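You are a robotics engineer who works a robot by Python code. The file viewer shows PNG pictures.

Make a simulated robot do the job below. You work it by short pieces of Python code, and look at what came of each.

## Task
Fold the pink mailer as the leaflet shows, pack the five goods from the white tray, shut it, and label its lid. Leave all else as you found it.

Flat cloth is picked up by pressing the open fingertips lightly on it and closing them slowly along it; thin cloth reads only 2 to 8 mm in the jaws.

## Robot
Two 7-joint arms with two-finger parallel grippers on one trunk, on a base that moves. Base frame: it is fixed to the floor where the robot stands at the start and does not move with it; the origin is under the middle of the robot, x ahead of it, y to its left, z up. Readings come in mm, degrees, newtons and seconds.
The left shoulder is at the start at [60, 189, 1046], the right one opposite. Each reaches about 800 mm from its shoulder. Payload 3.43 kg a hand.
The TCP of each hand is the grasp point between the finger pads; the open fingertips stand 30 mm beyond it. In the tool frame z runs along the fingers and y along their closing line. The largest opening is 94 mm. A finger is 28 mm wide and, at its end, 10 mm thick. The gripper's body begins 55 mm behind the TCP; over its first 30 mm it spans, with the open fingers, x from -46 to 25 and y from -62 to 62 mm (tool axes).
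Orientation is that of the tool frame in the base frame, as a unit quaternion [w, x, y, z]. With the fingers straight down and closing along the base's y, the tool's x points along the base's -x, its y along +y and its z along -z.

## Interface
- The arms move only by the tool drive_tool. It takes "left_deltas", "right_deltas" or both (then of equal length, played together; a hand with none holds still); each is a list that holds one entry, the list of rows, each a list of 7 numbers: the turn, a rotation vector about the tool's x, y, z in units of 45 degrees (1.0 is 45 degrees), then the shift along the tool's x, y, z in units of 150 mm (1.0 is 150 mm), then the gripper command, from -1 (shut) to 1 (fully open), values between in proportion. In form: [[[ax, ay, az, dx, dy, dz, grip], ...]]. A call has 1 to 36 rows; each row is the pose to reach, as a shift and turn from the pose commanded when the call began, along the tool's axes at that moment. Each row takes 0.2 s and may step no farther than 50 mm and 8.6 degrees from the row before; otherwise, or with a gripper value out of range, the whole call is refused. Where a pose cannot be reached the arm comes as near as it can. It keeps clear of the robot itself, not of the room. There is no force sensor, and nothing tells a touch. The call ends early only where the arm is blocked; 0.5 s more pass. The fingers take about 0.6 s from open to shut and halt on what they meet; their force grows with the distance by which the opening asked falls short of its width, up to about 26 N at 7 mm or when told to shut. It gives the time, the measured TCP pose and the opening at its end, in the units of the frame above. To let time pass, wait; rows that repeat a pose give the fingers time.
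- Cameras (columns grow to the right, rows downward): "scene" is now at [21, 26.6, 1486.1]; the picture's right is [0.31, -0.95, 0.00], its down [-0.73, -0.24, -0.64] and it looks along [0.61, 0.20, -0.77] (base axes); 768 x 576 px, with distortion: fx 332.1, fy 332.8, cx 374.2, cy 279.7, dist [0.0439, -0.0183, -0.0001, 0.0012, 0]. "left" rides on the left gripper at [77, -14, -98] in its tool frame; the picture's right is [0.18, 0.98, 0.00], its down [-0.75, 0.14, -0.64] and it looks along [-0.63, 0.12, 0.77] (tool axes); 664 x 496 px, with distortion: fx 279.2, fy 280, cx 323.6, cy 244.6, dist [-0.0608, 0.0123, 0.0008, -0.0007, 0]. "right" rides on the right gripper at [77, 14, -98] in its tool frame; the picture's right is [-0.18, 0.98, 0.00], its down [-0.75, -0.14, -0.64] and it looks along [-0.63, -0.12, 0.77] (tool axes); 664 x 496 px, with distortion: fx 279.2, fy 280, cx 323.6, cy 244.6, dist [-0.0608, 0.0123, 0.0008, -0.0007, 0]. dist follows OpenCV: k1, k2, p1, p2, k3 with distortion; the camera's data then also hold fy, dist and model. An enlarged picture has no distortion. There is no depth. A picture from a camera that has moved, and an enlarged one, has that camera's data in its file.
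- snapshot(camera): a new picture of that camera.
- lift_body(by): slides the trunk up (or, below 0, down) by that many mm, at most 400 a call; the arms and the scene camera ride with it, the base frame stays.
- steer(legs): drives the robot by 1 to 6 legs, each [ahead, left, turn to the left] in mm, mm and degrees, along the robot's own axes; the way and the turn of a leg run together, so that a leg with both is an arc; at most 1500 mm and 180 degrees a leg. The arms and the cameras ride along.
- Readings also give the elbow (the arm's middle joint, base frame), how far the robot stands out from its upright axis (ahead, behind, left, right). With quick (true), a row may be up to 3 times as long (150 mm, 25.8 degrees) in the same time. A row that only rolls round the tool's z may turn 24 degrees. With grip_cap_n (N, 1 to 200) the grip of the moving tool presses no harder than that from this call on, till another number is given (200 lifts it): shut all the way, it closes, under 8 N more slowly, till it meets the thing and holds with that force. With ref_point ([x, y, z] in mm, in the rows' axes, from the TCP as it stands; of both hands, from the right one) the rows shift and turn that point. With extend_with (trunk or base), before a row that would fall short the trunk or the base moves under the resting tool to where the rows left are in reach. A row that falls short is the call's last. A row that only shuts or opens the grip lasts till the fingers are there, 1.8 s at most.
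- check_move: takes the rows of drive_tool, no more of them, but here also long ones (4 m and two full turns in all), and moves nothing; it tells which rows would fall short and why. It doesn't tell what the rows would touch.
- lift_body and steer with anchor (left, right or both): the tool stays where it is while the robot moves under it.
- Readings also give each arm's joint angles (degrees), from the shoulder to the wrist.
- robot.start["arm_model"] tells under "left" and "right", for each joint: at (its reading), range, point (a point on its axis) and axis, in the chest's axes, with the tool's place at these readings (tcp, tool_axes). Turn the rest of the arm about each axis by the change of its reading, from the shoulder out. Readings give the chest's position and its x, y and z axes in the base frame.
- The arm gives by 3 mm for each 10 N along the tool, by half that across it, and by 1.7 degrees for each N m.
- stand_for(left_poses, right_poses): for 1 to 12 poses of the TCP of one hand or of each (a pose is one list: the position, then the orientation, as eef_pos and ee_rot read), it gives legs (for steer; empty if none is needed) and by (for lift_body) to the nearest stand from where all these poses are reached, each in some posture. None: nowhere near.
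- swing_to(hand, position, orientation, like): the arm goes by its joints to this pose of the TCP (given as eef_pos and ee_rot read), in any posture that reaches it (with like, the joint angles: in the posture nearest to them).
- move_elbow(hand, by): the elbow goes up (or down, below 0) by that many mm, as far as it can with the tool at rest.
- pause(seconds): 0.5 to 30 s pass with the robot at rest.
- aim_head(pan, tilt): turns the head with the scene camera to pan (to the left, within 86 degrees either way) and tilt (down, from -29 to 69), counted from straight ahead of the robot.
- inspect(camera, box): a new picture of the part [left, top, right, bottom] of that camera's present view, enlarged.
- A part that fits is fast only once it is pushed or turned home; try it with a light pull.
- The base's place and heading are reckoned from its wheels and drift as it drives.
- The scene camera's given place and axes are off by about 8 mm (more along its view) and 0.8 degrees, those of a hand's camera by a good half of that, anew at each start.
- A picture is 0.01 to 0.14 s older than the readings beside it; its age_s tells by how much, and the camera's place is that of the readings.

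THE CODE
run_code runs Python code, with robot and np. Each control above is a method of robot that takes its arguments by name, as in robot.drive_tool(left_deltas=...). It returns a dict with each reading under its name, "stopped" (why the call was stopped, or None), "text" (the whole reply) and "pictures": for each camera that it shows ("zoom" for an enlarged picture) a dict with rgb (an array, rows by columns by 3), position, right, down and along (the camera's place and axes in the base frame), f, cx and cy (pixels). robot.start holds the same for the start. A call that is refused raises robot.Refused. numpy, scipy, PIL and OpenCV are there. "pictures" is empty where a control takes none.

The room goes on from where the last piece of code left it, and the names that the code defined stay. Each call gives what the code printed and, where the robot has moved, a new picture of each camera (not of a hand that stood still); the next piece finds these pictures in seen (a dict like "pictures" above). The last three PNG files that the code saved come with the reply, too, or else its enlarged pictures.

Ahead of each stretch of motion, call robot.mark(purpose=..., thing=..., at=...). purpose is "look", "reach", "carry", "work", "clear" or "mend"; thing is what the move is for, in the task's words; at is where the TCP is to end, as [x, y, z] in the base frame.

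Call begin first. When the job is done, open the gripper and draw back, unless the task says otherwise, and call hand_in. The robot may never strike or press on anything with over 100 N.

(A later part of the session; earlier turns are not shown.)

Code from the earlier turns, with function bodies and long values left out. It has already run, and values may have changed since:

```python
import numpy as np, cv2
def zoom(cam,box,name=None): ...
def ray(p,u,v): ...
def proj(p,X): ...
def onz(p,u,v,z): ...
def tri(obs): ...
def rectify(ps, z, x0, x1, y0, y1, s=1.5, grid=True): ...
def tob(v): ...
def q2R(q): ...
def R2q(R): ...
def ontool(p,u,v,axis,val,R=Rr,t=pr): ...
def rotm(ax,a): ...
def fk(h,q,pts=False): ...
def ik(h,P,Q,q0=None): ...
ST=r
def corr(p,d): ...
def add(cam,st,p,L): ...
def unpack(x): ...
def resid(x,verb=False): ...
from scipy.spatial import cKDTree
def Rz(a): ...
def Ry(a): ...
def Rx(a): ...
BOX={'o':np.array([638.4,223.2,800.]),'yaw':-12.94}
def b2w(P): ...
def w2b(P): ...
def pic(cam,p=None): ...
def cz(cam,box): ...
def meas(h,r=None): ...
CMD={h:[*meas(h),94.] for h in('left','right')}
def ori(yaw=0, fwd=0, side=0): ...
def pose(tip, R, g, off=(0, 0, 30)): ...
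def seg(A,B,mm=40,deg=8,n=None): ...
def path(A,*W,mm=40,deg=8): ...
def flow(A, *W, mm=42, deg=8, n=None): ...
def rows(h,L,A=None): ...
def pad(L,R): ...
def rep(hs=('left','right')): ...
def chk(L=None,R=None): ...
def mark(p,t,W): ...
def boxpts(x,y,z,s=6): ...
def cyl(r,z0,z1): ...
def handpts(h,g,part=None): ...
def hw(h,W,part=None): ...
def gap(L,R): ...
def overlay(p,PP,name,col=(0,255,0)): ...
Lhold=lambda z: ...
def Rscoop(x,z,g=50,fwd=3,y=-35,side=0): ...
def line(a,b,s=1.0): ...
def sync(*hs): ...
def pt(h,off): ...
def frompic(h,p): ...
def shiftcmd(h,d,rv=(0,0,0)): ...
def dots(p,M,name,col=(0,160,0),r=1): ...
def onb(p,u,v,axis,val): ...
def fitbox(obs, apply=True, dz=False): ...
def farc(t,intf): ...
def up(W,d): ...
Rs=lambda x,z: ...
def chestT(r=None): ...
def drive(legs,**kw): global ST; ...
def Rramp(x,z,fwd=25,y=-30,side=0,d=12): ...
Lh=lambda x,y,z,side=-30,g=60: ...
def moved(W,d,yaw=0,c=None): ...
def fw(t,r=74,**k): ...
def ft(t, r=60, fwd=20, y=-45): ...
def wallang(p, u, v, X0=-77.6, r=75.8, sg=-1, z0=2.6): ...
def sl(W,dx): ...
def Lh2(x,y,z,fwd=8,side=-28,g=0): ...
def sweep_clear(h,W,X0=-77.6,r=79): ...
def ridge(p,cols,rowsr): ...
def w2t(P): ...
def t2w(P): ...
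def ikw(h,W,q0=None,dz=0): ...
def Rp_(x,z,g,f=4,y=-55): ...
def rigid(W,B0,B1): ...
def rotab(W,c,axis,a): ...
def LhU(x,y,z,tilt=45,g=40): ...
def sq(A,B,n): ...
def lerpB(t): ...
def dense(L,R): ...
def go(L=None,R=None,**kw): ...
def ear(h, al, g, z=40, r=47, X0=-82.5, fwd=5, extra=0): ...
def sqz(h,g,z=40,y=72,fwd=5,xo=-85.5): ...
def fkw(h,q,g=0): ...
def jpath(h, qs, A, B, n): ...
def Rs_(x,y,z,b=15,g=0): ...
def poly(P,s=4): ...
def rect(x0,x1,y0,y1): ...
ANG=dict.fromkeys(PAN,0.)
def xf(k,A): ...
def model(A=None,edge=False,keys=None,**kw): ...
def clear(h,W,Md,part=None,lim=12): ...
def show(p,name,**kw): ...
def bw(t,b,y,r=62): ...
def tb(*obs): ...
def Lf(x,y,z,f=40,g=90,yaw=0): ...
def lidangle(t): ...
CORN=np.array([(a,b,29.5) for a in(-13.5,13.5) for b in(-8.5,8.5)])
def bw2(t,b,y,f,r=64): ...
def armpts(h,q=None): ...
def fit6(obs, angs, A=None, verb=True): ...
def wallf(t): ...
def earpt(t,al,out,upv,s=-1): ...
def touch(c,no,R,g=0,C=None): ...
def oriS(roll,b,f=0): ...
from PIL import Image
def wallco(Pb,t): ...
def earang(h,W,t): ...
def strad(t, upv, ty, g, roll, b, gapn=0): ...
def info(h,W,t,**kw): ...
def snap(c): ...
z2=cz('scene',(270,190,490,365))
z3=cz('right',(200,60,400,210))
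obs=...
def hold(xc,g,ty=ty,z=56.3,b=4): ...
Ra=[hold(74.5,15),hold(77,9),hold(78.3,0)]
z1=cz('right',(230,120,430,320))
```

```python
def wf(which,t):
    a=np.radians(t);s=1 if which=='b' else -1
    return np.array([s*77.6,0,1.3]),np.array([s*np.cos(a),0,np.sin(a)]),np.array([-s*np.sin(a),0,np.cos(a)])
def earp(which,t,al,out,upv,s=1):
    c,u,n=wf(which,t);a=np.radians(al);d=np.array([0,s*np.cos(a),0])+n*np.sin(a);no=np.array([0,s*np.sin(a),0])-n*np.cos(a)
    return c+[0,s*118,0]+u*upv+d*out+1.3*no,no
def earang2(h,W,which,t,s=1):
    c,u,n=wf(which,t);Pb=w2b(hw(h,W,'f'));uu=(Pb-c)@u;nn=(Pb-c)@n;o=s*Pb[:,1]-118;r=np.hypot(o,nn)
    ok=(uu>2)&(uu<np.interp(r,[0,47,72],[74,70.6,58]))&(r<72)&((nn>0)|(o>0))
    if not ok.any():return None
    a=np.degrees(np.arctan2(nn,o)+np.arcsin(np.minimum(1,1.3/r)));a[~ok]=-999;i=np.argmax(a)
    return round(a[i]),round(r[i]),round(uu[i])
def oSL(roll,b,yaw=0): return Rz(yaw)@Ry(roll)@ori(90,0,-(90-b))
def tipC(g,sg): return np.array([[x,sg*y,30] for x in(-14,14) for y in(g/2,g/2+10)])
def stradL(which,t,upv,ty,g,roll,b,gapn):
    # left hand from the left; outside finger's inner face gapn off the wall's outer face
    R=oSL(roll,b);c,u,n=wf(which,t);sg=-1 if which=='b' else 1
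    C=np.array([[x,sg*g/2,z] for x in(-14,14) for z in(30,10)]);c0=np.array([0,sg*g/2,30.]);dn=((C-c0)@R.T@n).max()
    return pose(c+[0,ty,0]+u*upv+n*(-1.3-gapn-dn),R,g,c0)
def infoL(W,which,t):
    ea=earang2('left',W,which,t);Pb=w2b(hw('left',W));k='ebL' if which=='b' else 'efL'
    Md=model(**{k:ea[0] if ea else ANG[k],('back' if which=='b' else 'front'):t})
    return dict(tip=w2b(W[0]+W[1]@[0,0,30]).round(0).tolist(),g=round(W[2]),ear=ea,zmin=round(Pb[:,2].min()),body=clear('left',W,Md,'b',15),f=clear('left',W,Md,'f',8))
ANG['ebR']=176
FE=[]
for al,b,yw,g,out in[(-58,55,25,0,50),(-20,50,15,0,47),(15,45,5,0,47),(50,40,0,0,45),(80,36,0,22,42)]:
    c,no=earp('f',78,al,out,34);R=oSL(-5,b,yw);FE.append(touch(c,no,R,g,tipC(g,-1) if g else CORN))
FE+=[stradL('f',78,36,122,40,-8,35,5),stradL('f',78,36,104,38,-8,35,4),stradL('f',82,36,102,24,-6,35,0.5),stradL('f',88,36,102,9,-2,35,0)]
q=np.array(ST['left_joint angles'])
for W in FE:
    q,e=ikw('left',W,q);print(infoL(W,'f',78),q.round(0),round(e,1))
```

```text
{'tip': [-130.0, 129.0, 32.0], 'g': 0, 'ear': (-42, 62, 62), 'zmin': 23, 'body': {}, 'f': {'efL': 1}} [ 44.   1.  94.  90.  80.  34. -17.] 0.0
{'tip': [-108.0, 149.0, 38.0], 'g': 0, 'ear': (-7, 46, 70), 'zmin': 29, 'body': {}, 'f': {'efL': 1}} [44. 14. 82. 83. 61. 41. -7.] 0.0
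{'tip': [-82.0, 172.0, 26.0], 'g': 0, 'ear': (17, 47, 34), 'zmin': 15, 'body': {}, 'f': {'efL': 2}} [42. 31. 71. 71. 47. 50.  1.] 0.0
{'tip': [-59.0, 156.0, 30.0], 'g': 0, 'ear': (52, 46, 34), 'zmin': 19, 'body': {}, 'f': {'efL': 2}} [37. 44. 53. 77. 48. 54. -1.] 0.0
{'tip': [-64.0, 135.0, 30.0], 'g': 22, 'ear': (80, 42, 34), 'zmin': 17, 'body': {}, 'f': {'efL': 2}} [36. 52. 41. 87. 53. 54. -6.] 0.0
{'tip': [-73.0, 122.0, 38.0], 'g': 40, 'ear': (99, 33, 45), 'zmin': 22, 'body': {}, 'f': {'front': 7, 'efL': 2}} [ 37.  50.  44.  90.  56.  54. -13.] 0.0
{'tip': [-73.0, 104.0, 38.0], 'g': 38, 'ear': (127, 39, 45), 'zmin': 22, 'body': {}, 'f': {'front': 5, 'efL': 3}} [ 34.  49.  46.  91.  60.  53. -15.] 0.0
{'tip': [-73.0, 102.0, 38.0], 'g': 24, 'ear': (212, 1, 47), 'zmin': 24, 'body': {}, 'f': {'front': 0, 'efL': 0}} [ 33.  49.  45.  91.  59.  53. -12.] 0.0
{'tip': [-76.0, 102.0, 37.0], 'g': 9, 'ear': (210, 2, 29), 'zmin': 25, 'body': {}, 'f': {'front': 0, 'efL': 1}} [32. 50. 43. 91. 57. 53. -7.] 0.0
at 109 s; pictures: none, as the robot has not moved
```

```python
def oL(yaw,f,roll=0): return Ry(roll)@Rz(yaw)@ori(0,f,0)
def stradL(which,t,upv,ty,g,roll,f,gapn):
    R=oL(-90,f,roll);c,u,n=wf(which,t);sg=1 if which=='b' else -1
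    C=np.array([[x,sg*g/2,z] for x in(-14,14) for z in(30,10)]);c0=np.array([0,sg*g/2,30.]);dn=((C-c0)@R.T@n).max()
    return pose(c+[0,ty,0]+u*upv+n*(-1.3-gapn-dn),R,g,c0)
L0=CMD['left']
V=[up(L0,(-12,0,30)),pose([-15,20,100],oL(-15,38),40),pose([-70,95,115],oL(-50,38),10),pose([-140,140,95],oL(-75,38),0)]
V[0][2]=60
FE=[]
c,no=earp('f',77,-41,50,40);R=oL(-80,38);FE.append(up(touch(c,no,R,0),(-28,0,0)))
for al,yw,g,out in[(-20,-85,0,47),(15,-90,0,47),(50,-90,0,45),(80,-90,22,42)]:
    c,no=earp('f',78,al,out,34);R=oL(yw,38,-5);FE.append(touch(c,no,R,g,tipC(g,1) if g else CORN))
FE+=[stradL('f',78,38,130,40,-8,38,6),stradL('f',78,38,109,38,-8,38,5),stradL('f',82,38,108,24,-6,38,0.5),stradL('f',88,38,108,10,-2,38,0)]
q=np.array(ST['left_joint angles'])
for W in V:
    q,e=ikw('left',W,q);print(clear('left',W,model(),None,25),q.round(0),round(e,1))
for W in FE:
    q,e=ikw('left',W,q);print(infoL(W,'f',78),q.round(0),round(e,1))
La=flow(L0,*V,FE[0]);print(len(La),[clear('left',W,model(),None,15) for W in La]);chk(La+FE[1:],None)
```

```text
{} [-43.   9.  87.  84.  38. -41.  -0.] 0.0
{} [-25.  -9.  82. 108.   5. -38.   0.] 0.0
{} [ 26.   4.  63. 120. -73. -40. -10.] 0.0
{} [  45.   20.   51.  117. -116.  -34.  -12.] 0.0
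{'tip': [-154.0, 143.0, 41.0], 'g': 0, 'ear': (-55, 70, 57), 'zmin': 32, 'body': {}, 'f': {'efL': 1}} [  46.   30.   56.  106. -116.  -31.  -18.] 0.0
{'tip': [-110.0, 150.0, 38.0], 'g': 0, 'ear': (-6, 45, 70), 'zmin': 29, 'body': {}, 'f': {'efL': 2}} [  40.   33.   53.  101. -116.  -35.  -18.] 0.0
{'tip': [-82.0, 174.0, 27.0], 'g': 0, 'ear': (19, 67, 57), 'zmin': 18, 'body': {}, 'f': {'efL': 2}} [  38.   40.   46.   95. -126.  -38.   -9.] 0.0
{'tip': [-59.0, 158.0, 32.0], 'g': 0, 'ear': (52, 46, 34), 'zmin': 23, 'body': {}, 'f': {'efL': 2}} [  33.   40.   45.   94. -123.  -39.   -7.] 0.0
{'tip': [-65.0, 138.0, 33.0], 'g': 22, 'ear': (80, 42, 34), 'zmin': 22, 'body': {}, 'f': {'efL': 2}} [  31.   37.   49.   96. -118.  -38.  -10.] 0.0
{'tip': [-74.0, 130.0, 39.0], 'g': 40, 'ear': (91, 32, 44), 'zmin': 27, 'body': {}, 'f': {'efL': 2}} [  32.   33.   53.   97. -112.  -37.  -18.] 0.0
{'tip': [-75.0, 109.0, 39.0], 'g': 38, 'ear': (125, 36, 44), 'zmin': 27, 'body': {}, 'f': {'front': 6, 'efL': 2}} [  28.   31.   56.   98. -107.  -37.  -20.] 0.0
{'tip': [-74.0, 108.0, 40.0], 'g': 24, 'ear': (209, 3, 71), 'zmin': 29, 'body': {}, 'f': {'front': 0, 'efL': 0}} [  27.   32.   54.   98. -109.  -37.  -16.] 0.0
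{'tip': [-75.0, 108.0, 39.0], 'g': 10, 'ear': (213, 2, 66), 'zmin': 30, 'body': {}, 'f': {'front': 1, 'efL': 1}} [  25.   34.   50.   99. -114.  -37.   -8.] 0.0
12 [{}, {}, {}, {}, {}, {}, {}, {}, {}, {}, {}, {'efL': 11}]
20 rows: every row is in reach
at 109 s; pictures: scene
```

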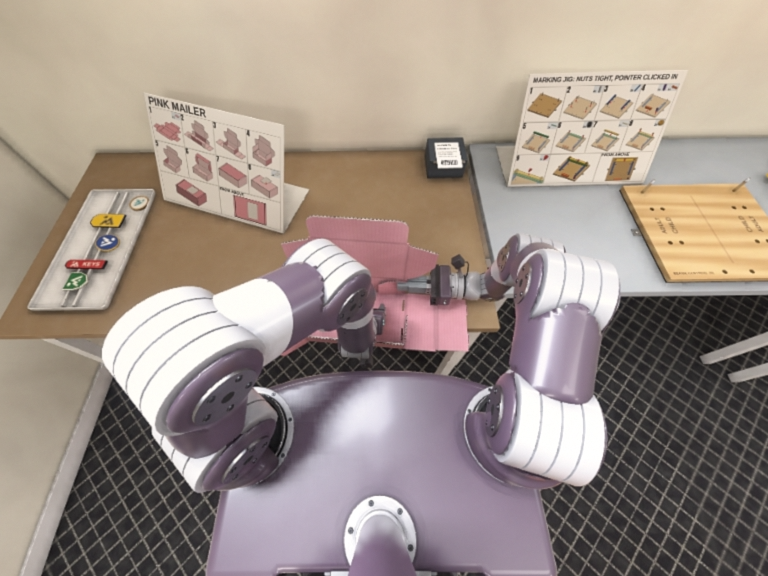

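```python
mark('reach','pink mailer: left front ear',La[-1]);go(La,None);rep()
z2=cz('scene',(250,190,490,370));Image.fromarray(z2['rgb']).save('z2.png')
```

```text
left tip [-151.4  143.4   40. ] err [ 2.6  0.9 -0.7] rot err [-0.5 -0.2 -0.4] w 0.0 q [  46.   25.   64.  100. -121.  -33.  -13.]
right tip [ 77.  -91.9  56. ] err [-1.4  1.8 -0.2] rot err [-0.2  0.2 -0.2] w 5.3 q [  16.   69.   52.   46. -102.  -88. -167.]
at 112 s; pictures: scene, right, left, z2.png
```

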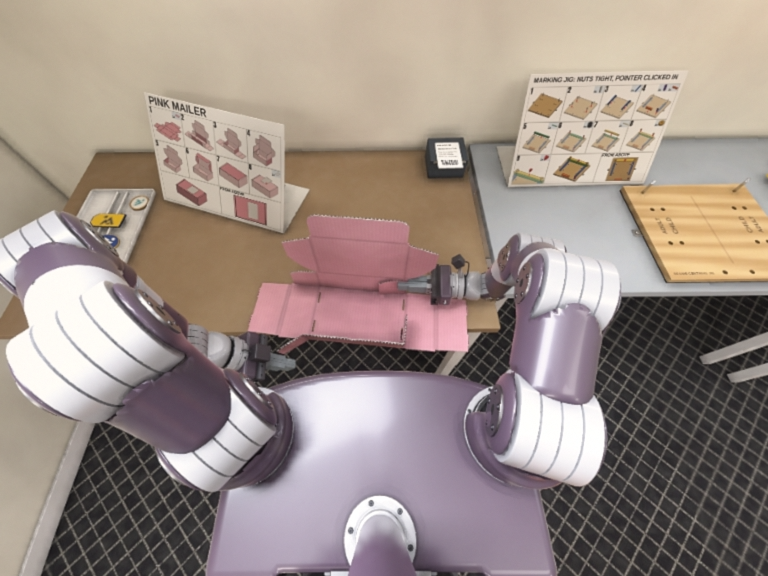

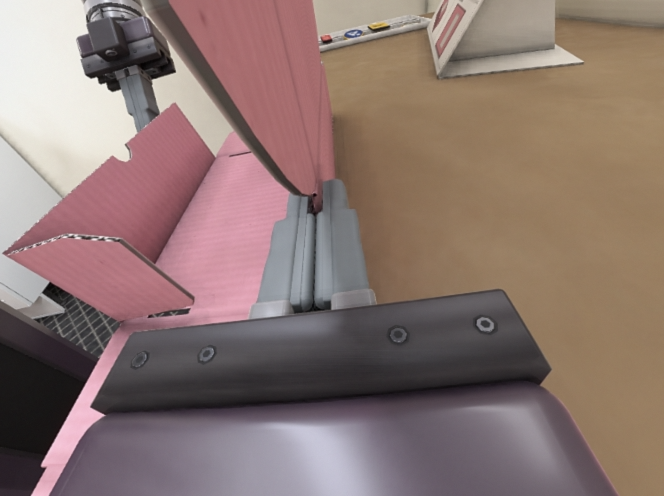

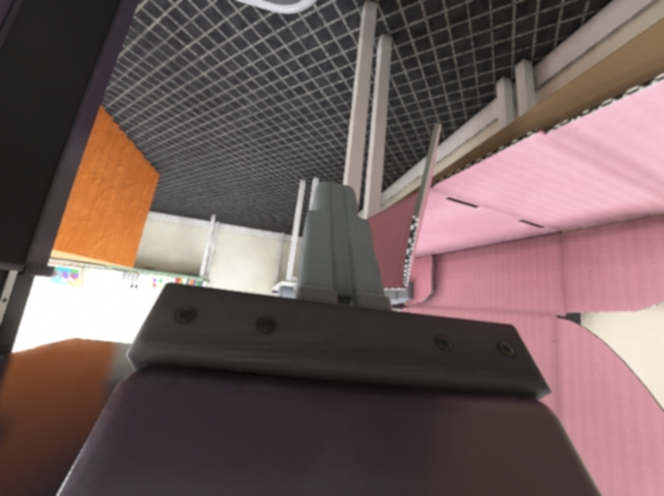

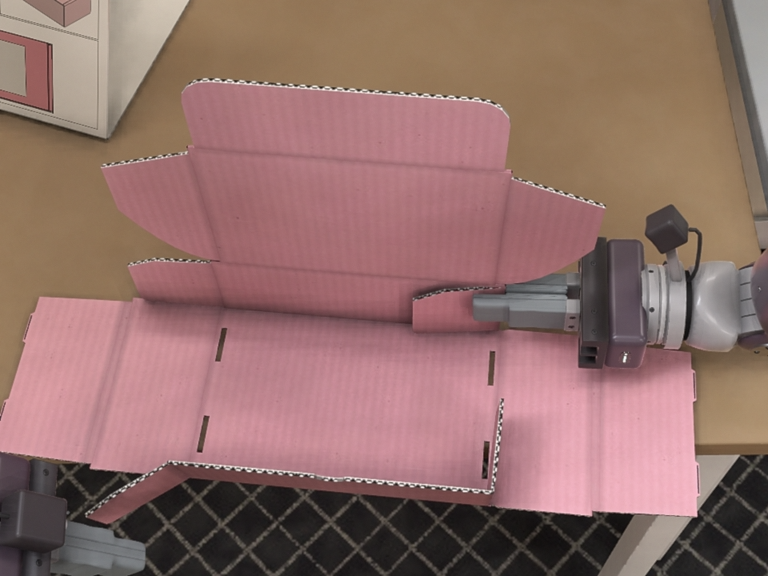

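```python
pl=pic('left');pr=pic('right')
def slots(p,LF=None,LB=None,RF=None,RB=None):
    o=[]
    for s,sx,sy in[(LF,-1,1),(LB,1,1),(RF,-1,-1),(RB,1,-1)]:
        if s:
            o+=[(p,*s[0],'base',(sx*25,sy*114.4,2.0)),(p,*s[1],'base',(sx*56,sy*114.4,2.0))]
    return o
obs=slots(z2,LF=((206,416),(200,452)),LB=((218,361),(224,328)),RF=((486,442),(484,478)),RB=((491,385),(492,351)))+[(z2,696,516,'inR',(-70.7,-279.8,1.3)),(z2,39,297,'inL',(70.7,279.8,1.3)),(z2,91,468,'outL',(-77.7,198.6,1.3)),
(z2,605,206,'flapR',(271.5,-177.5,1.3)),(z2,102,166,'flapL',(271.5,177.5,1.3)),(z2,220,262,'back',(153.4,118,1.3)),(z2,493,491,'front',(-153.4,-118.2,1.3)),(z2,169,463,'front',(-153.4,118.2,1.3)),(z2,502,400,'efR',(-135.9,-190,1.3)),(z2,413,299,'ebR',(135.9,-190,1.3)),(z2,86,515,'efL',(-135.9,190,1.3)),(z2,129,265,'ebL',(135.9,190,1.3)),
(pl,446,198,'base',(-56,114.4,2)),(pl,477,206,'base',(-25,114.4,2)),(pl,520,221,'base',(25,114.4,2)),(pl,543,226,'base',(56,114.4,2)),(pr,176,103,'front',(-153.4,118.2,1.3))]
x=fit6(obs,['back','front','lid','efR','ebR','efL','ebL'])
```

```text
dx dy yaw pitch roll dz [ 3.7  2.3 -1.2  0.3  0.1 -0.8] {'back': 89.8, 'front': 79.7, 'lid': -0.3, 'efR': 87.9, 'ebR': 172.4, 'efL': -36.6, 'ebL': 0.5} res [0.7 0.5 0.1 0.6 0.8 0.7 0.4 0.9 0.9 1.  0.6 0.7 1.  6.7 0.7 2.4 1.  1.2 0.1 0.5 1.2 0.4 1.6 0.3 3.5]
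at 112 s; pictures: none, as the robot has not moved
```

```python
BOX['o']=b2w(np.array([3.5,2.3,0]));BOX['yaw']-=1.15
ANG.update(front=79,efL=-37,ebR=173,lid=0)
FE=[]
for al,yw,g,out in[(-20,-85,0,47),(15,-90,0,47),(50,-90,0,45),(80,-90,24,42)]:
    c,no=earp('f',80,al,out,34);R=oL(yw,38,-5);FE.append(touch(c,no,R,g,tipC(g,1) if g else CORN))
FE+=[stradL('f',79,38,129,44,-9,38,9),stradL('f',79,38,108,42,-9,38,9)]
SQ=[stradL('f',80,38,107,32,-8,38,4),stradL('f',84,38,107,21,-5,38,1),stradL('f',88,38,107,13,-2,38,1),stradL('f',89,38,107,9,-1,38,1)]
La=flow(CMD['left'],*FE,mm=24)+SQ
for W in La: print(infoL(W,'f',80))
mark('work','pink mailer: fold in the left front ear',La[-1]);go(La,None);rep()
z2=cz('scene',(250,190,490,370));Image.fromarray(z2['rgb']).save('z2.png')
```

```text
{'tip': [-137.0, 141.0, 40.0], 'g': 0, 'ear': (-41, 67, 57), 'zmin': 31, 'body': {}, 'f': {'efL': 0}}
{'tip': [-116.0, 148.0, 39.0], 'g': 0, 'ear': (-15, 63, 58), 'zmin': 30, 'body': {}, 'f': {'efL': 1}}
{'tip': [-97.0, 158.0, 35.0], 'g': 0, 'ear': (6, 49, 68), 'zmin': 26, 'body': {}, 'f': {'efL': 2}}
{'tip': [-82.0, 173.0, 27.0], 'g': 0, 'ear': (17, 65, 57), 'zmin': 18, 'body': {}, 'f': {'efL': 2}}
{'tip': [-63.0, 165.0, 30.0], 'g': 0, 'ear': (41, 47, 34), 'zmin': 21, 'body': {}, 'f': {'efL': 1}}
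{'tip': [-60.0, 144.0, 31.0], 'g': 16, 'ear': (72, 43, 34), 'zmin': 21, 'body': {}, 'f': {'efL': 2}}
{'tip': [-74.0, 130.0, 40.0], 'g': 42, 'ear': (91, 32, 45), 'zmin': 27, 'body': {}, 'f': {'efL': 2}}
{'tip': [-75.0, 108.0, 40.0], 'g': 42, 'ear': (127, 37, 46), 'zmin': 26, 'body': {}, 'f': {'efL': 2}}
{'tip': [-74.0, 107.0, 40.0], 'g': 32, 'ear': (132, 34, 45), 'zmin': 28, 'body': {}, 'f': {'front': 5, 'efL': 2}}
{'tip': [-74.0, 107.0, 40.0], 'g': 21, 'ear': (265, 1, 40), 'zmin': 29, 'body': {}, 'f': {'front': 0, 'efL': 1}}
{'tip': [-75.0, 107.0, 39.0], 'g': 13, 'ear': (233, 1, 69), 'zmin': 30, 'body': {}, 'f': {'front': 0, 'efL': 1}}
{'tip': [-76.0, 107.0, 39.0], 'g': 9, 'ear': (189, 8, 36), 'zmin': 30, 'body': {}, 'f': {'front': 0, 'efL': 1}}
left tip [-74.3 108.7  38.4] err [ 1.8  1.8 -1. ] rot err [-0.2 -0.   0. ] w 7.9 q [  25.   32.   54.   94. -119.  -38.   -2.]
right tip [ 76.  -94.2  55. ] err [-0.8  0.2 -1.3] rot err [-0.   0.1 -0.2] w 4.9 q [  16.   69.   52.   46. -101.  -89. -167.]
at 115 s; pictures: scene, left, z2.png
```

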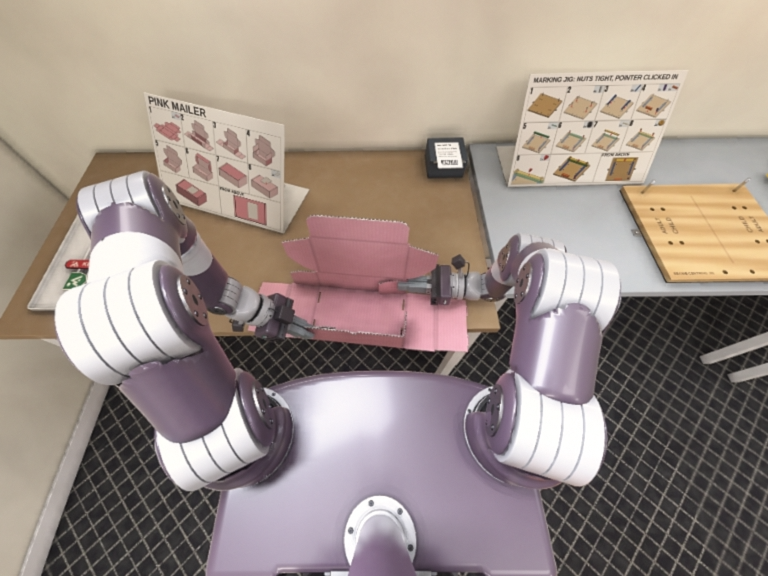

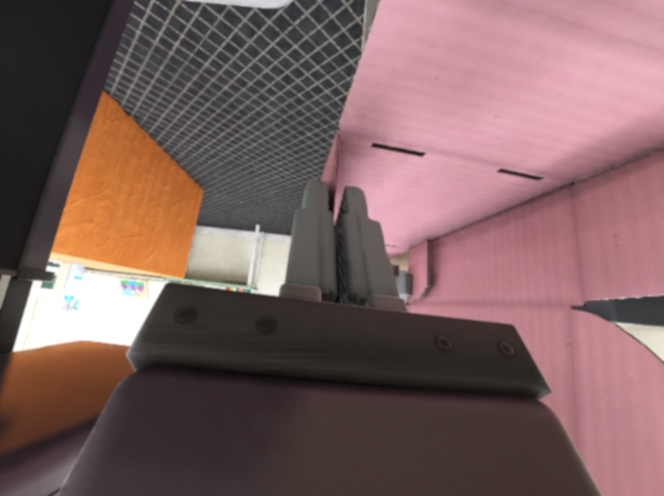

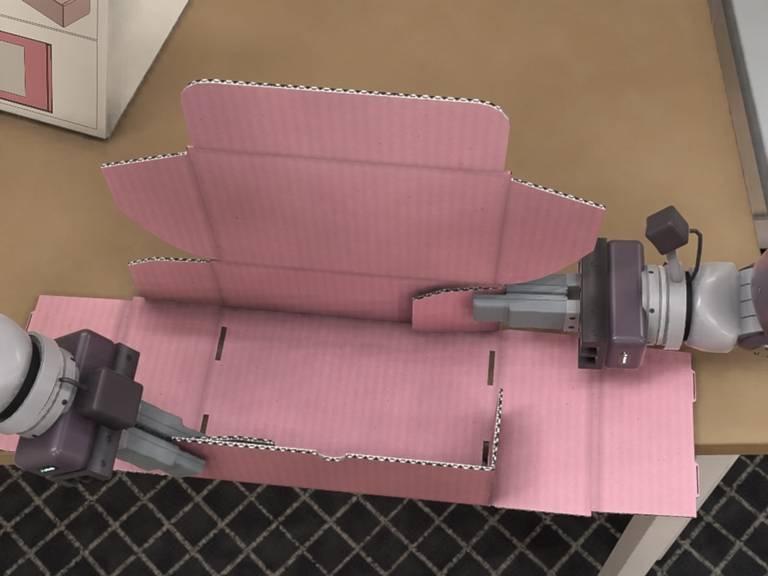

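```python
ANG.update(front=83,efL=88)
L0=CMD['left'];R0=oL(-90,38,-3)
V=[pose([-74,113,45],R0,26),pose([-68,145,66],R0,26),pose([-20,190,66],oL(-90,44),0),pose([55,213,50],oL(-90,50),0),pose([95,208,42],oL(-90,50),0)]
BE=[]
for al,yw,f,out in[(-8,-90,50,52),(25,-86,50,54),(55,-72,48,56),(85,-55,45,57),(115,-40,42,58),(142,-26,40,59),(160,-18,40,60),(169,-15,40,60)]:
    c,no=earp('b',90,al,out,36);BE.append(touch(c,no,oL(yw,f),0))
La=flow(L0,*V,BE[0],mm=36);Lb=flow(BE[0],*BE[1:],mm=22,deg=7)
q=np.array(ST['left_joint angles'])
for W in La:
    q,e=ikw('left',W,q);print(clear('left',W,model(),None,12),w2b(W[0]+W[1]@[0,0,30]).round(0),q.round(0),round(e,1))
for W in Lb:
    q,e=ikw('left',W,q);print(infoL(W,'b',90),q.round(0),round(e,1))
print(gap(Lb,None));chk(La+Lb,None)
```

```text
{'front': 7, 'efL': 6} [-71. 136.  63.] [  30.   30.   50.   96. -126.  -40.   -0.] 0.0
{} [-56. 163.  66.] [  33.   35.   45.   91. -134.  -46.    7.] 0.0
{} [-28. 187.  66.] [  34.   43.   39.   83. -139.  -54.   14.] 0.0
{} [  5. 198.  63.] [  33.   51.   34.   74. -140.  -61.   19.] 0.0
{} [ 39. 208.  54.] [  32.   60.   28.   65. -140.  -68.   23.] 0.0
{} [ 75. 215.  46.] [  30.   70.   22.   55. -140.  -74.   28.] 0.0
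{'ebL': 10} [ 97. 200.  42.] [  27.   73.   20.   51. -138.  -74.   31.] 0.0
{'ebL': 2} [ 95. 160.  47.] [  23.   66.   24.   58. -134.  -69.   29.] 0.0
{'tip': [78.0, 174.0, 33.0], 'g': 0, 'ear': (13, 47, 42), 'zmin': 22, 'body': {}, 'f': {'ebL': 2}} [  26.   67.   26.   59. -134.  -67.   26.] 0.0
{'tip': [63.0, 176.0, 27.0], 'g': 0, 'ear': (27, 54, 36), 'zmin': 16, 'body': {}, 'f': {'ebL': 2}} [  28.   64.   29.   63. -132.  -64.   23.] 0.0
{'tip': [50.0, 170.0, 27.0], 'g': 0, 'ear': (43, 54, 36), 'zmin': 16, 'body': {}, 'f': {'ebL': 3}} [  29.   58.   34.   70. -126.  -58.   19.] 0.0
{'tip': [38.0, 162.0, 27.0], 'g': 0, 'ear': (57, 56, 36), 'zmin': 17, 'body': {}, 'f': {'ebL': 3}} [  30.   52.   40.   76. -117.  -53.   15.] 0.0
{'tip': [30.0, 153.0, 27.0], 'g': 0, 'ear': (68, 57, 36), 'zmin': 17, 'body': {}, 'f': {'ebL': 3}} [  30.   47.   45.   80. -108.  -49.   10.] 0.0
{'tip': [24.0, 143.0, 27.0], 'g': 0, 'ear': (80, 58, 36), 'zmin': 17, 'body': {}, 'f': {'ebL': 3}} [ 29.  42.  51.  84. -96. -46.   4.] 0.0
{'tip': [21.0, 131.0, 27.0], 'g': 0, 'ear': (92, 58, 36), 'zmin': 18, 'body': {}, 'f': {'ebL': 3}} [ 27.  37.  57.  87. -84. -44.  -1.] 0.0
{'tip': [20.0, 117.0, 28.0], 'g': 0, 'ear': (106, 59, 36), 'zmin': 18, 'body': {'front': 14, 'efL': 6}, 'f': {'efL': 5, 'ebL': 3}} [ 23.  32.  63.  89. -70. -44.  -5.] 0.0
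{'tip': [24.0, 105.0, 28.0], 'g': 0, 'ear': (119, 59, 36), 'zmin': 19, 'body': {'front': 14, 'efL': 2}, 'f': {'efL': 1, 'ebL': 3}} [ 17.  28.  67.  90. -57. -45.  -7.] 0.0
{'tip': [30.0, 94.0, 28.0], 'g': 0, 'ear': (132, 58, 36), 'zmin': 19, 'body': {'efL': 1}, 'f': {'efL': 1, 'ebL': 3}} [ 11.  26.  70.  91. -44. -45.  -7.] 0.0
{'tip': [36.0, 83.0, 28.0], 'g': 0, 'ear': (145, 61, 36), 'zmin': 19, 'body': {'front': 3, 'efL': 3}, 'f': {'efL': 7, 'ebL': 3}} [  4.  24.  71.  92. -31. -46.  -6.] 0.0
{'tip': [49.0, 74.0, 28.0], 'g': 0, 'ear': (160, 61, 36), 'zmin': 19, 'body': {'front': 1, 'efL': 1}, 'f': {'ebL': 2}} [ -3.  24.  72.  91. -19. -46.  -3.] 0.0
{'tip': [53.0, 54.0, 28.0], 'g': 0, 'ear': (170, 59, 36), 'zmin': 19, 'body': {'front': 1, 'efL': 12}, 'f': {'ebL': 3}} [-10.  24.  72.  90. -10. -46.  -1.] 0.0
[259. 262. 255. 248. 240. 229. 218. 204. 191. 178. 164. 146. 124.]
21 rows: every row is in reach
at 115 s; pictures: scene
```

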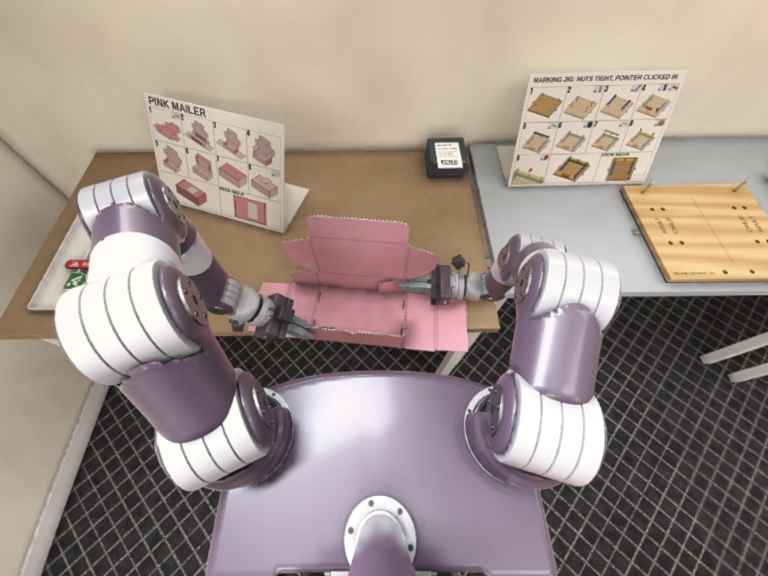

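```python
Md=model(back=90,keys=['front','efL','flapL','lid','tuck']);tr=cKDTree(np.vstack(list(Md.values())))
for al in (55,85,115,142,160,169):
    res=[]
    for yw in range(-80,1,10):
        for f in (24,28,32,36,40,45):
            c,no=earp('b',90,al,56,50);W=touch(c,no,oL(yw,f),0)
            d=tr.query(w2b(hw('left',W)))[0].min();res.append((round(d),yw,f))
    res.sort(reverse=True);print(al,res[:9])
```

```text
55 [(46, -50, 45), (45, -40, 40), (44, -40, 45), (41, -40, 36), (38, -50, 40), (37, -60, 45), (35, -40, 32), (32, -50, 36), (31, 0, 32)]
85 [(25, 0, 24), (25, -60, 45), (23, 0, 28), (23, -50, 45), (23, -50, 40), (23, -50, 36), (22, -50, 32), (21, 0, 32), (20, -40, 24)]
115 [(14, -60, 45), (14, -60, 40), (12, -60, 36), (10, -50, 24), (9, -30, 24), (9, -50, 28), (9, -60, 32), (8, -20, 24), (8, -40, 24)]
142 [(28, 0, 24), (26, 0, 28), (26, -10, 24), (25, 0, 32), (25, -20, 28), (23, -10, 28), (22, -40, 32), (21, -10, 32), (21, -20, 32)]
160 [(28, 0, 28), (25, 0, 24), (21, -10, 28), (20, 0, 32), (17, -10, 32), (15, -10, 24), (15, -20, 32), (15, -30, 32), (12, 0, 36)]
169 [(22, 0, 28), (17, 0, 24), (15, 0, 32), (13, -10, 32), (13, -10, 28), (12, -20, 32), (8, 0, 36), (8, -20, 28), (8, -40, 40)]
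at 115 s; pictures: none, as the robot has not moved
```

```python
V=[pose([-74,114,46],R0,26),pose([-68,147,68],R0,26),pose([-20,190,68],oL(-90,44),0),pose([55,214,54],oL(-88,50),0),pose([95,208,48],oL(-86,50),0)]
BE=[]
for al,yw,f,out,uv in[(-8,-84,50,54,40),(25,-78,49,54,44),(55,-68,46,53,48),(85,-56,39,50,50),(115,-45,31,48,51),(142,-27,28,55,51),(159,-13,28,58,50),(168,-6,28,58,50)]:
    c,no=earp('b',90,al,out,uv);BE.append(touch(c,no,oL(yw,f),0))
La=flow(L0,*V,BE[0],mm=36);Lb=flow(BE[0],*BE[1:],mm=22,deg=7.5)
La=[V[0]]+flow(V[0],*V[1:],BE[0],mm=36)
q=np.array(ST['left_joint angles'])
for W in La:
    q,e=ikw('left',W,q);print(clear('left',W,model(),None,12),w2b(W[0]+W[1]@[0,0,30]).round(0))
for W in Lb:
    q,e=ikw('left',W,q);print(infoL(W,'b',90),q.round(0),round(e,1))
print(gap(Lb,None));chk(La+Lb,None)
```

```text
{'front': 2, 'efL': 0} [-74. 114.  46.]
{} [-70. 143.  67.]
{} [-53. 167.  68.]
{} [-24. 188.  68.]
{} [  7. 199.  64.]
{} [ 39. 209.  57.]
{} [ 75. 216.  51.]
{'ebL': 11} [ 97. 201.  48.]
{'ebL': 3} [ 96. 163.  51.]
{'tip': [78.0, 176.0, 39.0], 'g': 0, 'ear': (11, 48, 49), 'zmin': 29, 'body': {}, 'f': {'ebL': 2}} [  27.   62.   30.   64. -129.  -63.   25.] 0.0
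{'tip': [62.0, 178.0, 35.0], 'g': 0, 'ear': (27, 54, 44), 'zmin': 24, 'body': {}, 'f': {'ebL': 2}} [  29.   58.   33.   68. -126.  -59.   22.] 0.0
{'tip': [47.0, 168.0, 37.0], 'g': 0, 'ear': (46, 53, 46), 'zmin': 27, 'body': {}, 'f': {'ebL': 2}} [  30.   51.   39.   76. -118.  -53.   17.] 0.0
{'tip': [36.0, 156.0, 40.0], 'g': 0, 'ear': (63, 53, 49), 'zmin': 30, 'body': {}, 'f': {'ebL': 2}} [  29.   44.   45.   82. -109.  -47.   13.] 0.0
{'tip': [30.0, 144.0, 42.0], 'g': 0, 'ear': (79, 52, 49), 'zmin': 32, 'body': {}, 'f': {'ebL': 2}} [ 26.  37.  50.  87. -98. -41.   9.] 0.0
{'tip': [29.0, 131.0, 43.0], 'g': 0, 'ear': (94, 50, 50), 'zmin': 35, 'body': {}, 'f': {'ebL': 2}} [ 21.  31.  55.  90. -87. -37.   7.] 0.0
{'tip': [31.0, 118.0, 45.0], 'g': 0, 'ear': (110, 49, 51), 'zmin': 37, 'body': {}, 'f': {'ebL': 2}} [ 16.  26.  59.  92. -75. -32.   7.] 0.0
{'tip': [32.0, 107.0, 45.0], 'g': 0, 'ear': (123, 50, 51), 'zmin': 38, 'body': {}, 'f': {'ebL': 2}} [ 10.  21.  63.  92. -64. -28.   7.] 0.0
{'tip': [34.0, 97.0, 46.0], 'g': 0, 'ear': (134, 53, 51), 'zmin': 39, 'body': {}, 'f': {'ebL': 2}} [  6.  17.  67.  92. -52. -26.   7.] 0.0
{'tip': [36.0, 89.0, 46.0], 'g': 0, 'ear': (143, 56, 51), 'zmin': 39, 'body': {}, 'f': {'ebL': 2}} [  1.  14.  71.  90. -40. -24.   7.] 0.0
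{'tip': [41.0, 81.0, 45.0], 'g': 0, 'ear': (152, 58, 50), 'zmin': 38, 'body': {}, 'f': {'ebL': 3}} [ -4.  12.  74.  89. -28. -23.   6.] 0.0
{'tip': [46.0, 75.0, 45.0], 'g': 0, 'ear': (160, 59, 50), 'zmin': 38, 'body': {}, 'f': {'ebL': 2}} [ -8.  11.  76.  87. -15. -21.   4.] 0.0
{'tip': [54.0, 71.0, 45.0], 'g': 0, 'ear': (169, 59, 50), 'zmin': 38, 'body': {}, 'f': {'ebL': 2}} [-12.  12.  75.  86.  -1. -20.   0.] 0.0
[260. 262. 252. 240. 227. 214. 200. 189. 178. 164. 152. 140. 128.]
22 rows: every row is in reach
at 115 s; pictures: scene
```

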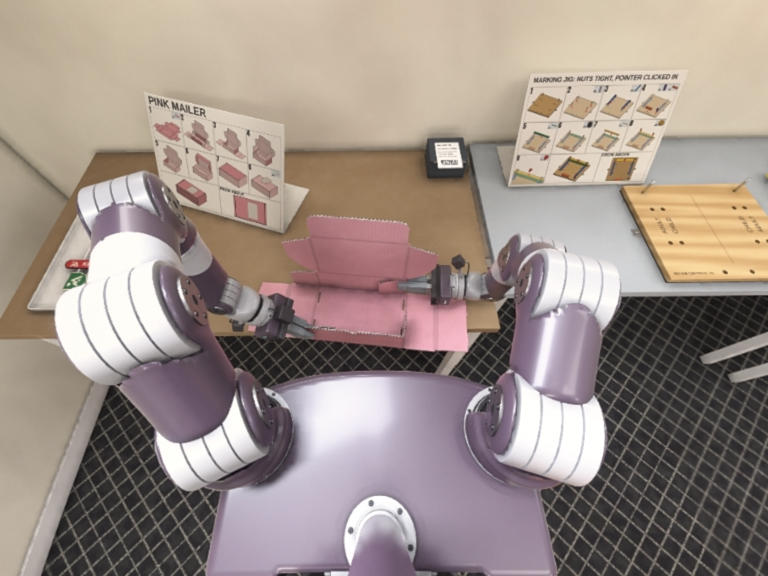

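```python
B0=pose([95,186,44],oL(-84,50),0)
La=[V[0]]+flow(V[0],*V[1:4],pose([92,210,48],oL(-86,50),0),B0,mm=36);Lb=flow(B0,*BE[1:],mm=22,deg=7.5)
print([clear('left',W,model(),None,12) for W in La[1:]],infoL(Lb[0],'b',90))
mark('work','pink mailer: fold in the left back ear',Lb[-1]);go(La+Lb,None);rep()
z2=cz('scene',(250,190,490,370));Image.fromarray(z2['rgb']).save('z2.png')
```

```text
[{}, {}, {}, {}, {}, {}, {'ebL': 7}] {'tip': [77.0, 182.0, 37.0], 'g': 0, 'ear': (11, 54, 46), 'zmin': 26, 'body': {}, 'f': {'ebL': 1}}
left tip [54.7 71.3 44.6] err [1.3 0.1 0.2] rot err [-0.   0.3 -0.2] w 0.0 q [-12.  10.  75.  86.  -1. -19.   1.]
right tip [ 75.7 -94.2  55. ] err [-1.   0.3 -1.4] rot err [ 0.1  0.3 -0.1] w 4.9 q [  16.   69.   52.   46. -101.  -89. -167.]
at 120 s; pictures: scene, left, z2.png
```

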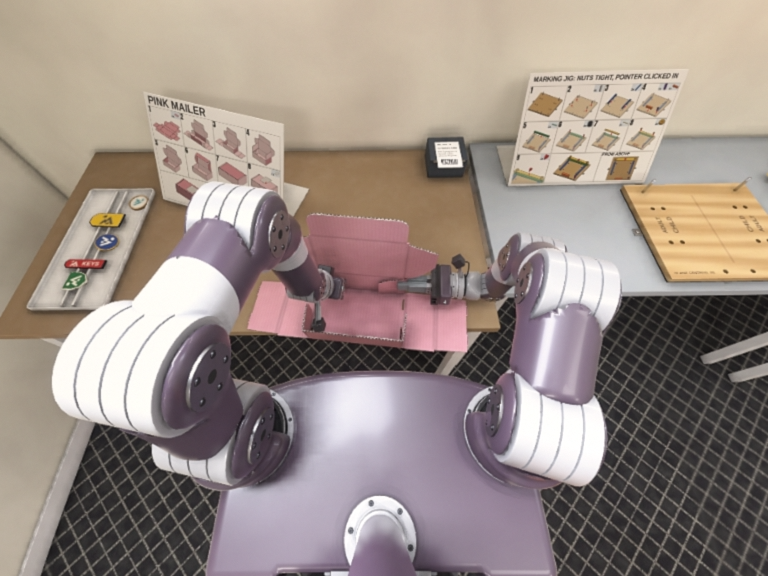

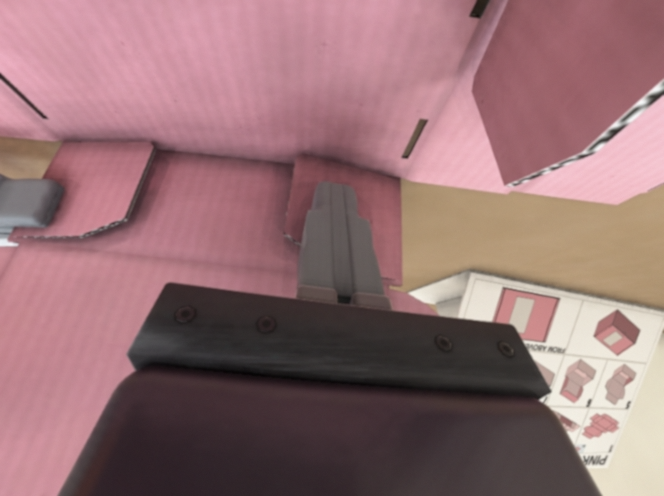

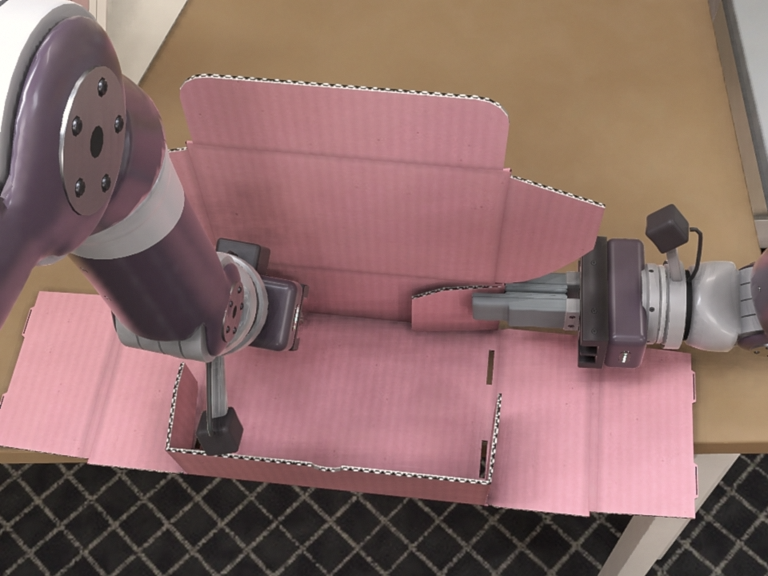

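```python
import copy
B_old=dict(o=BOX['o'].copy(),yaw=BOX['yaw'])
R0h=[CMD['right'][0].copy(),CMD['right'][1].copy(),0.0]
# right hand: roll the wall back 4 deg about the back crease and yaw the box about the pinch
def rot_about(W,c,Rm): return [c+Rm@(W[0]-c),Rm@W[1],W[2]]
cb=b2w(np.array([77.6,0,1.3]));Rb=Rz(BOX['yaw']);Rroll=Rb@Ry(4)@Rb.T
cp=b2w(np.array([77.6,-105,0]))
def Rmove(s): return rot_about(rot_about(R0h,cb,Rb@Ry(4*s)@Rb.T),cp,Rz(5.8*s))
B_new=dict(o=cp+Rz(5.8)@(BOX['o']-cp),yaw=BOX['yaw']+5.8)
ANG.update(front=85,efL=89,ebL=88,back=90)
L0=CMD['left']
V=[pose([36,82,66],oL(-10,27),0),pose([18,105,104],ori(0,24,-8),0),pose([-25,205,95],ori(0,22,-26),0)]
BOX.update(B_new)
print('far edge front corner in table frame',w2t(b2w(np.array([-70.7,280,0.]))).round(1),'base centre',w2t(BOX['o']).round(1))
def ecor(R,g,sg=-1):  # outer edge of the inner (-Y) fingertip
    return np.array([0,-(g/2+10),30.])
Rh=ori(0,20,-45)
xh=-70.7+11
V+=[pose([xh,300,25],ori(0,20,-42),0,ecor(Rh,0)),pose([xh,294,-14],Rh,0,ecor(Rh,0))]
La=flow(L0,*V,mm=38)
Ra=[R0h]*2+[Rmove(s) for s in (0.1,0.3,0.55,0.8,0.95,1)]
q=np.array(ST['left_joint angles'])
for i,W in enumerate(La):
    BOX.update(B_old if i<3 else B_new)
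    q,e=ikw('left',W,q);Pt=w2t(hw('left',W));ov=Pt[Pt[:,2]<4]
    print(clear('left',W,model(),None,14),w2b(W[0]+W[1]@[0,0,30]).round(0),q.round(0),round(e,1),'low pts max table X',ov[:,0].max().round(1) if len(ov) else None)
BOX.update(B_old)
print(ikw('right',Ra[-1],ST['right_joint angles']));chk(La,Ra)
```

```text
far edge front corner in table frame [-38.4 315.2   0. ] base centre [29.7 34.6  0. ]
{} [34. 84. 70.] [ -7.   5.  72.  95. -13. -19.   6.] 0.0 low pts max table X None
{} [23. 96. 98.] [ -3.   4.  63. 105. -25. -18.  21.] 0.0 low pts max table X None
{} [ 13. 114. 104.] [  4.   9.  54. 112. -40. -22.  32.] 0.0 low pts max table X None
{} [ 26. 151. 102.] [ 17.  16.  46. 116. -59. -27.  40.] 0.0 low pts max table X None
{} [ 16. 187.  99.] [ 29.  24.  38. 117. -78. -30.  48.] 0.0 low pts max table X None
{} [  5. 219.  94.] [ 38.  32.  32. 115. -95. -34.  56.] 0.0 low pts max table X None
{} [-12. 250.  83.] [  47.   38.   29.  112. -106.  -37.   61.] 0.0 low pts max table X None
{} [-34. 280.  64.] [  55.   45.   26.  107. -116.  -41.   65.] 0.0 low pts max table X None
{} [-53. 301.  40.] [  61.   53.   24.  101. -123.  -44.   69.] 0.0 low pts max table X None
{} [-60. 307.  14.] [  63.   60.   22.   95. -127.  -47.   72.] 0.0 low pts max table X None
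{} [-60. 301. -21.] [  63.   69.   22.   89. -127.  -49.   72.] 0.0 low pts max table X -13.9
(array([  15.  ,   73.86,   45.82,   41.97, -106.6 ,  -91.28, -158.33]), np.float64(0.0008794098664965846))
11 rows: every row is in reach
at 120 s; pictures: scene
```

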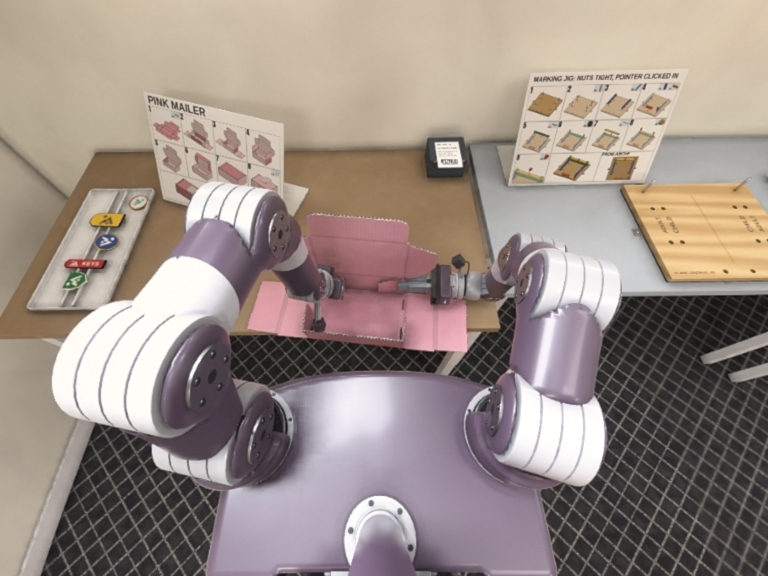

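```python
BOX.update(B_new);xh=-57
V=V[:3]+[pose([xh,300,25],ori(0,20,-42),0,ecor(Rh,0)),pose([xh,293,-16],Rh,0,ecor(Rh,0))]
La=flow(L0,*V,mm=38)
mark('reach','pink mailer: left side wall',La[-1]);go(La,Ra);rep()
z2=cz('scene',(240,190,490,378));Image.fromarray(z2['rgb']).save('z2.png')
```

```text
left tip [-53.5 299.2 -24.8] err [ 3.6 -0.8 -1.8] rot err [-0.2  0.3 -0.2] w 0.0 q [  62.   69.   22.   88. -126.  -49.   73.]
right tip [ 78.6 -94.7  54.8] err [-2.2 -0.3 -1.6] rot err [ 0.2  0.3 -0.4] w 4.9 q [  15.   74.   46.   42. -106.  -91. -159.]
at 123 s; pictures: scene, right, left, z2.png
```

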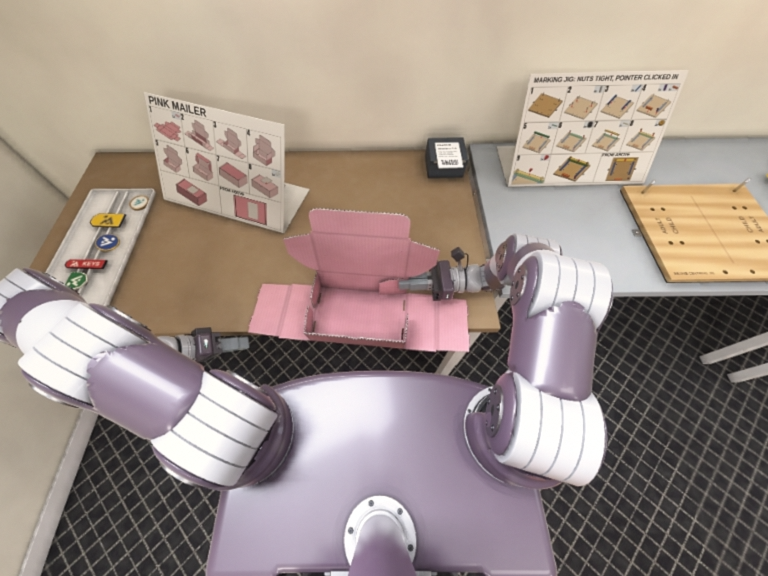

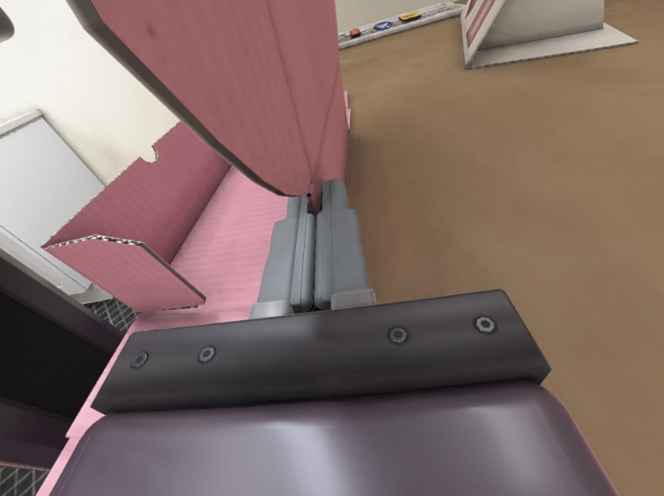

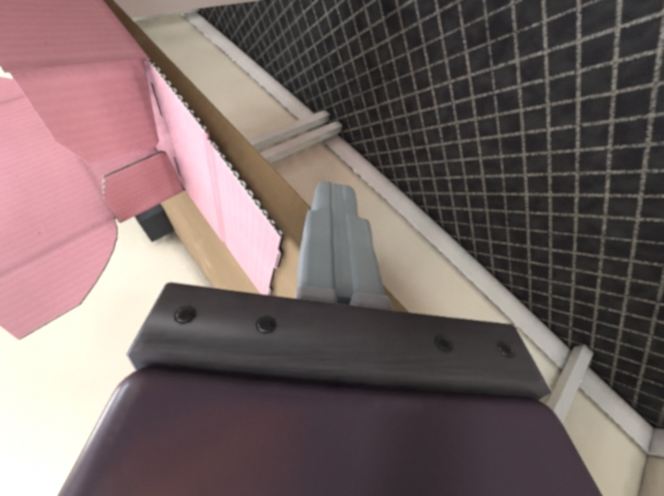

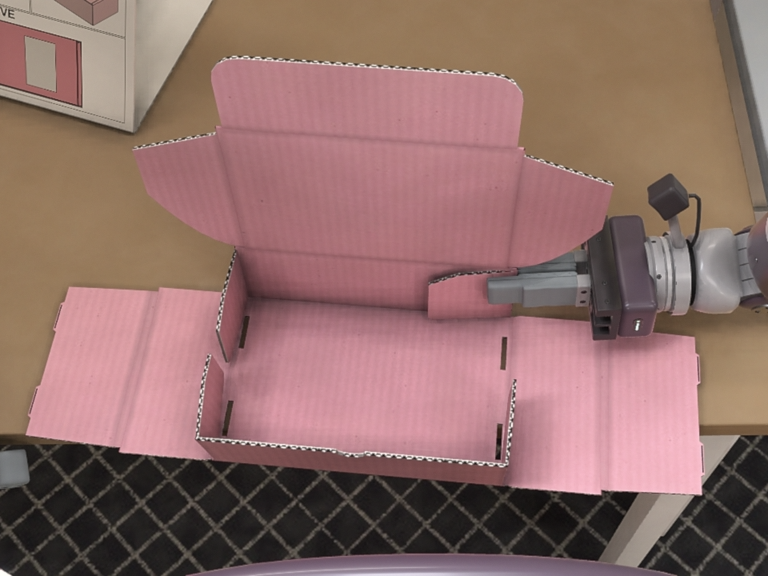

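```python
pl=pic('left');pr=pic('right')
obs=slots(z2,LF=((231,401),(225,436)),LB=((241,348),(247,317)),RF=((500,424),(499,459)),RB=((503,370),(504,337)))+[(z2,702,494,'inR',(-70.7,-279.8,1.3)),(z2,68,288,'inL',(70.7,279.8,1.3)),(z2,27,434,'inL',(-70.7,279.8,1.3)),(z2,120,452,'outL',(-77.7,198.6,1.3)),(z2,694,337,'inR',(70.7,-279.8,1.3)),
(z2,613,184,'flapR',(271.5,-177.5,1.3)),(z2,134,150,'flapL',(271.5,177.5,1.3)),(z2,236,250,'back',(153.4,118,1.3)),(z2,507,463,'front',(-153.4,-118.2,1.3)),(z2,198,438,'front',(-153.4,118.2,1.3)),(z2,514,380,'efR',(-135.9,-190,1.3)),(z2,429,283,'ebR',(135.9,-190,1.3)),(z2,209,355,'efL',(-135.9,190,1.3)),(z2,217,331,'ebL',(135.9,190,1.3)),
(pl,281,234,'inL',(-70.7,279.8,1.3)),(pl,20,338,'flapL',(271.5,177.5,1.3)),(pr,41,247,'front',(-153.4,-118.2,1.3))]
x=fit6(obs,['back','front','lid','efR','ebR','efL','ebL'])
print(w2t(b2w(np.array([x[0],x[1],0])+Rz(x[2])@np.array([-70.7,280,0]))))
z1=cz('right',(230,120,430,320));Image.fromarray(z1['rgb']).save('z.png')
```

```text
dx dy yaw pitch roll dz [ 9.   5.8 -5.4 -0.  -0.   0.3] {'back': 86.7, 'front': 84.0, 'lid': -1.1, 'efR': 88.2, 'ebR': 173.0, 'efL': 85.3, 'ebL': 86.7} res [0.3 0.6 0.2 0.3 0.4 0.4 0.6 0.8 0.2 1.2 1.8 0.4 0.5 0.1 0.6 1.9 1.1 1.8 0.7 0.7 0.4 1.2 1.3 0.5 1.8]
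[ -2.79 326.11   0.  ]
at 123 s; pictures: z.png
```

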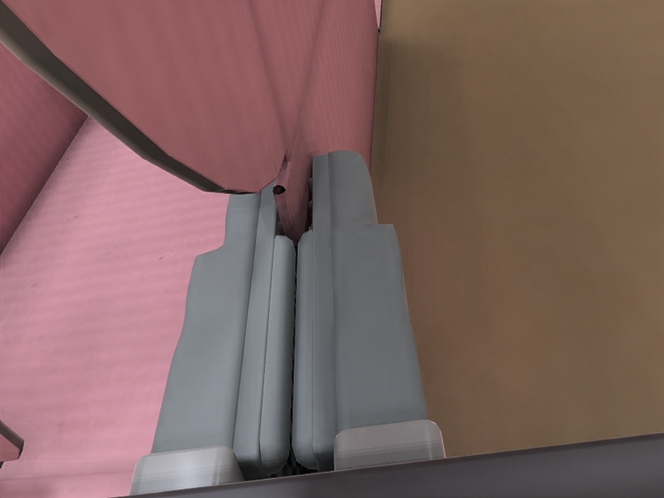

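```python
BOX['o']=b2w(np.array([9.0,5.8,0]));BOX['yaw']-=5.4
ANG.update(back=86.7,front=84,lid=-1,efL=85.3,ebL=86.7)
R0h=[CMD['right'][0].copy(),CMD['right'][1].copy(),0.0];cp=b2w(np.array([77.6,-105,0]))
Ra=[up(rot_about(R0h,cp,Rz(4.8*s)),(-7*s,0,1.3*min(1,3*s))) for s in(0.2,0.5,0.8,1)]
chk(None,Ra)
mark('carry','pink mailer: turn it so the left flap overhangs',Ra[-1]);go(None,Ra);rep()
z2=cz('scene',(240,190,490,378));Image.fromarray(z2['rgb']).save('z2.png')
pl=snap('left');Image.fromarray(pl['rgb']).save('l.png')
```

```text
4 rows: every row is in reach
left tip [-89.9 286.3 -25. ] err [ 3.7 -0.3 -1.9] rot err [-0.1  0.3 -0.2] w 0.0 q [  62.   69.   22.   88. -126.  -49.   73.]
right tip [ 71.2 -91.8  56.5] err [-1.5  1.1 -1.1] rot err [-0.   0.3 -0.2] w 4.9 q [  14.   75.   44.   40. -110.  -93. -157.]
at 125 s; pictures: scene, right, z2.png, l.png
```

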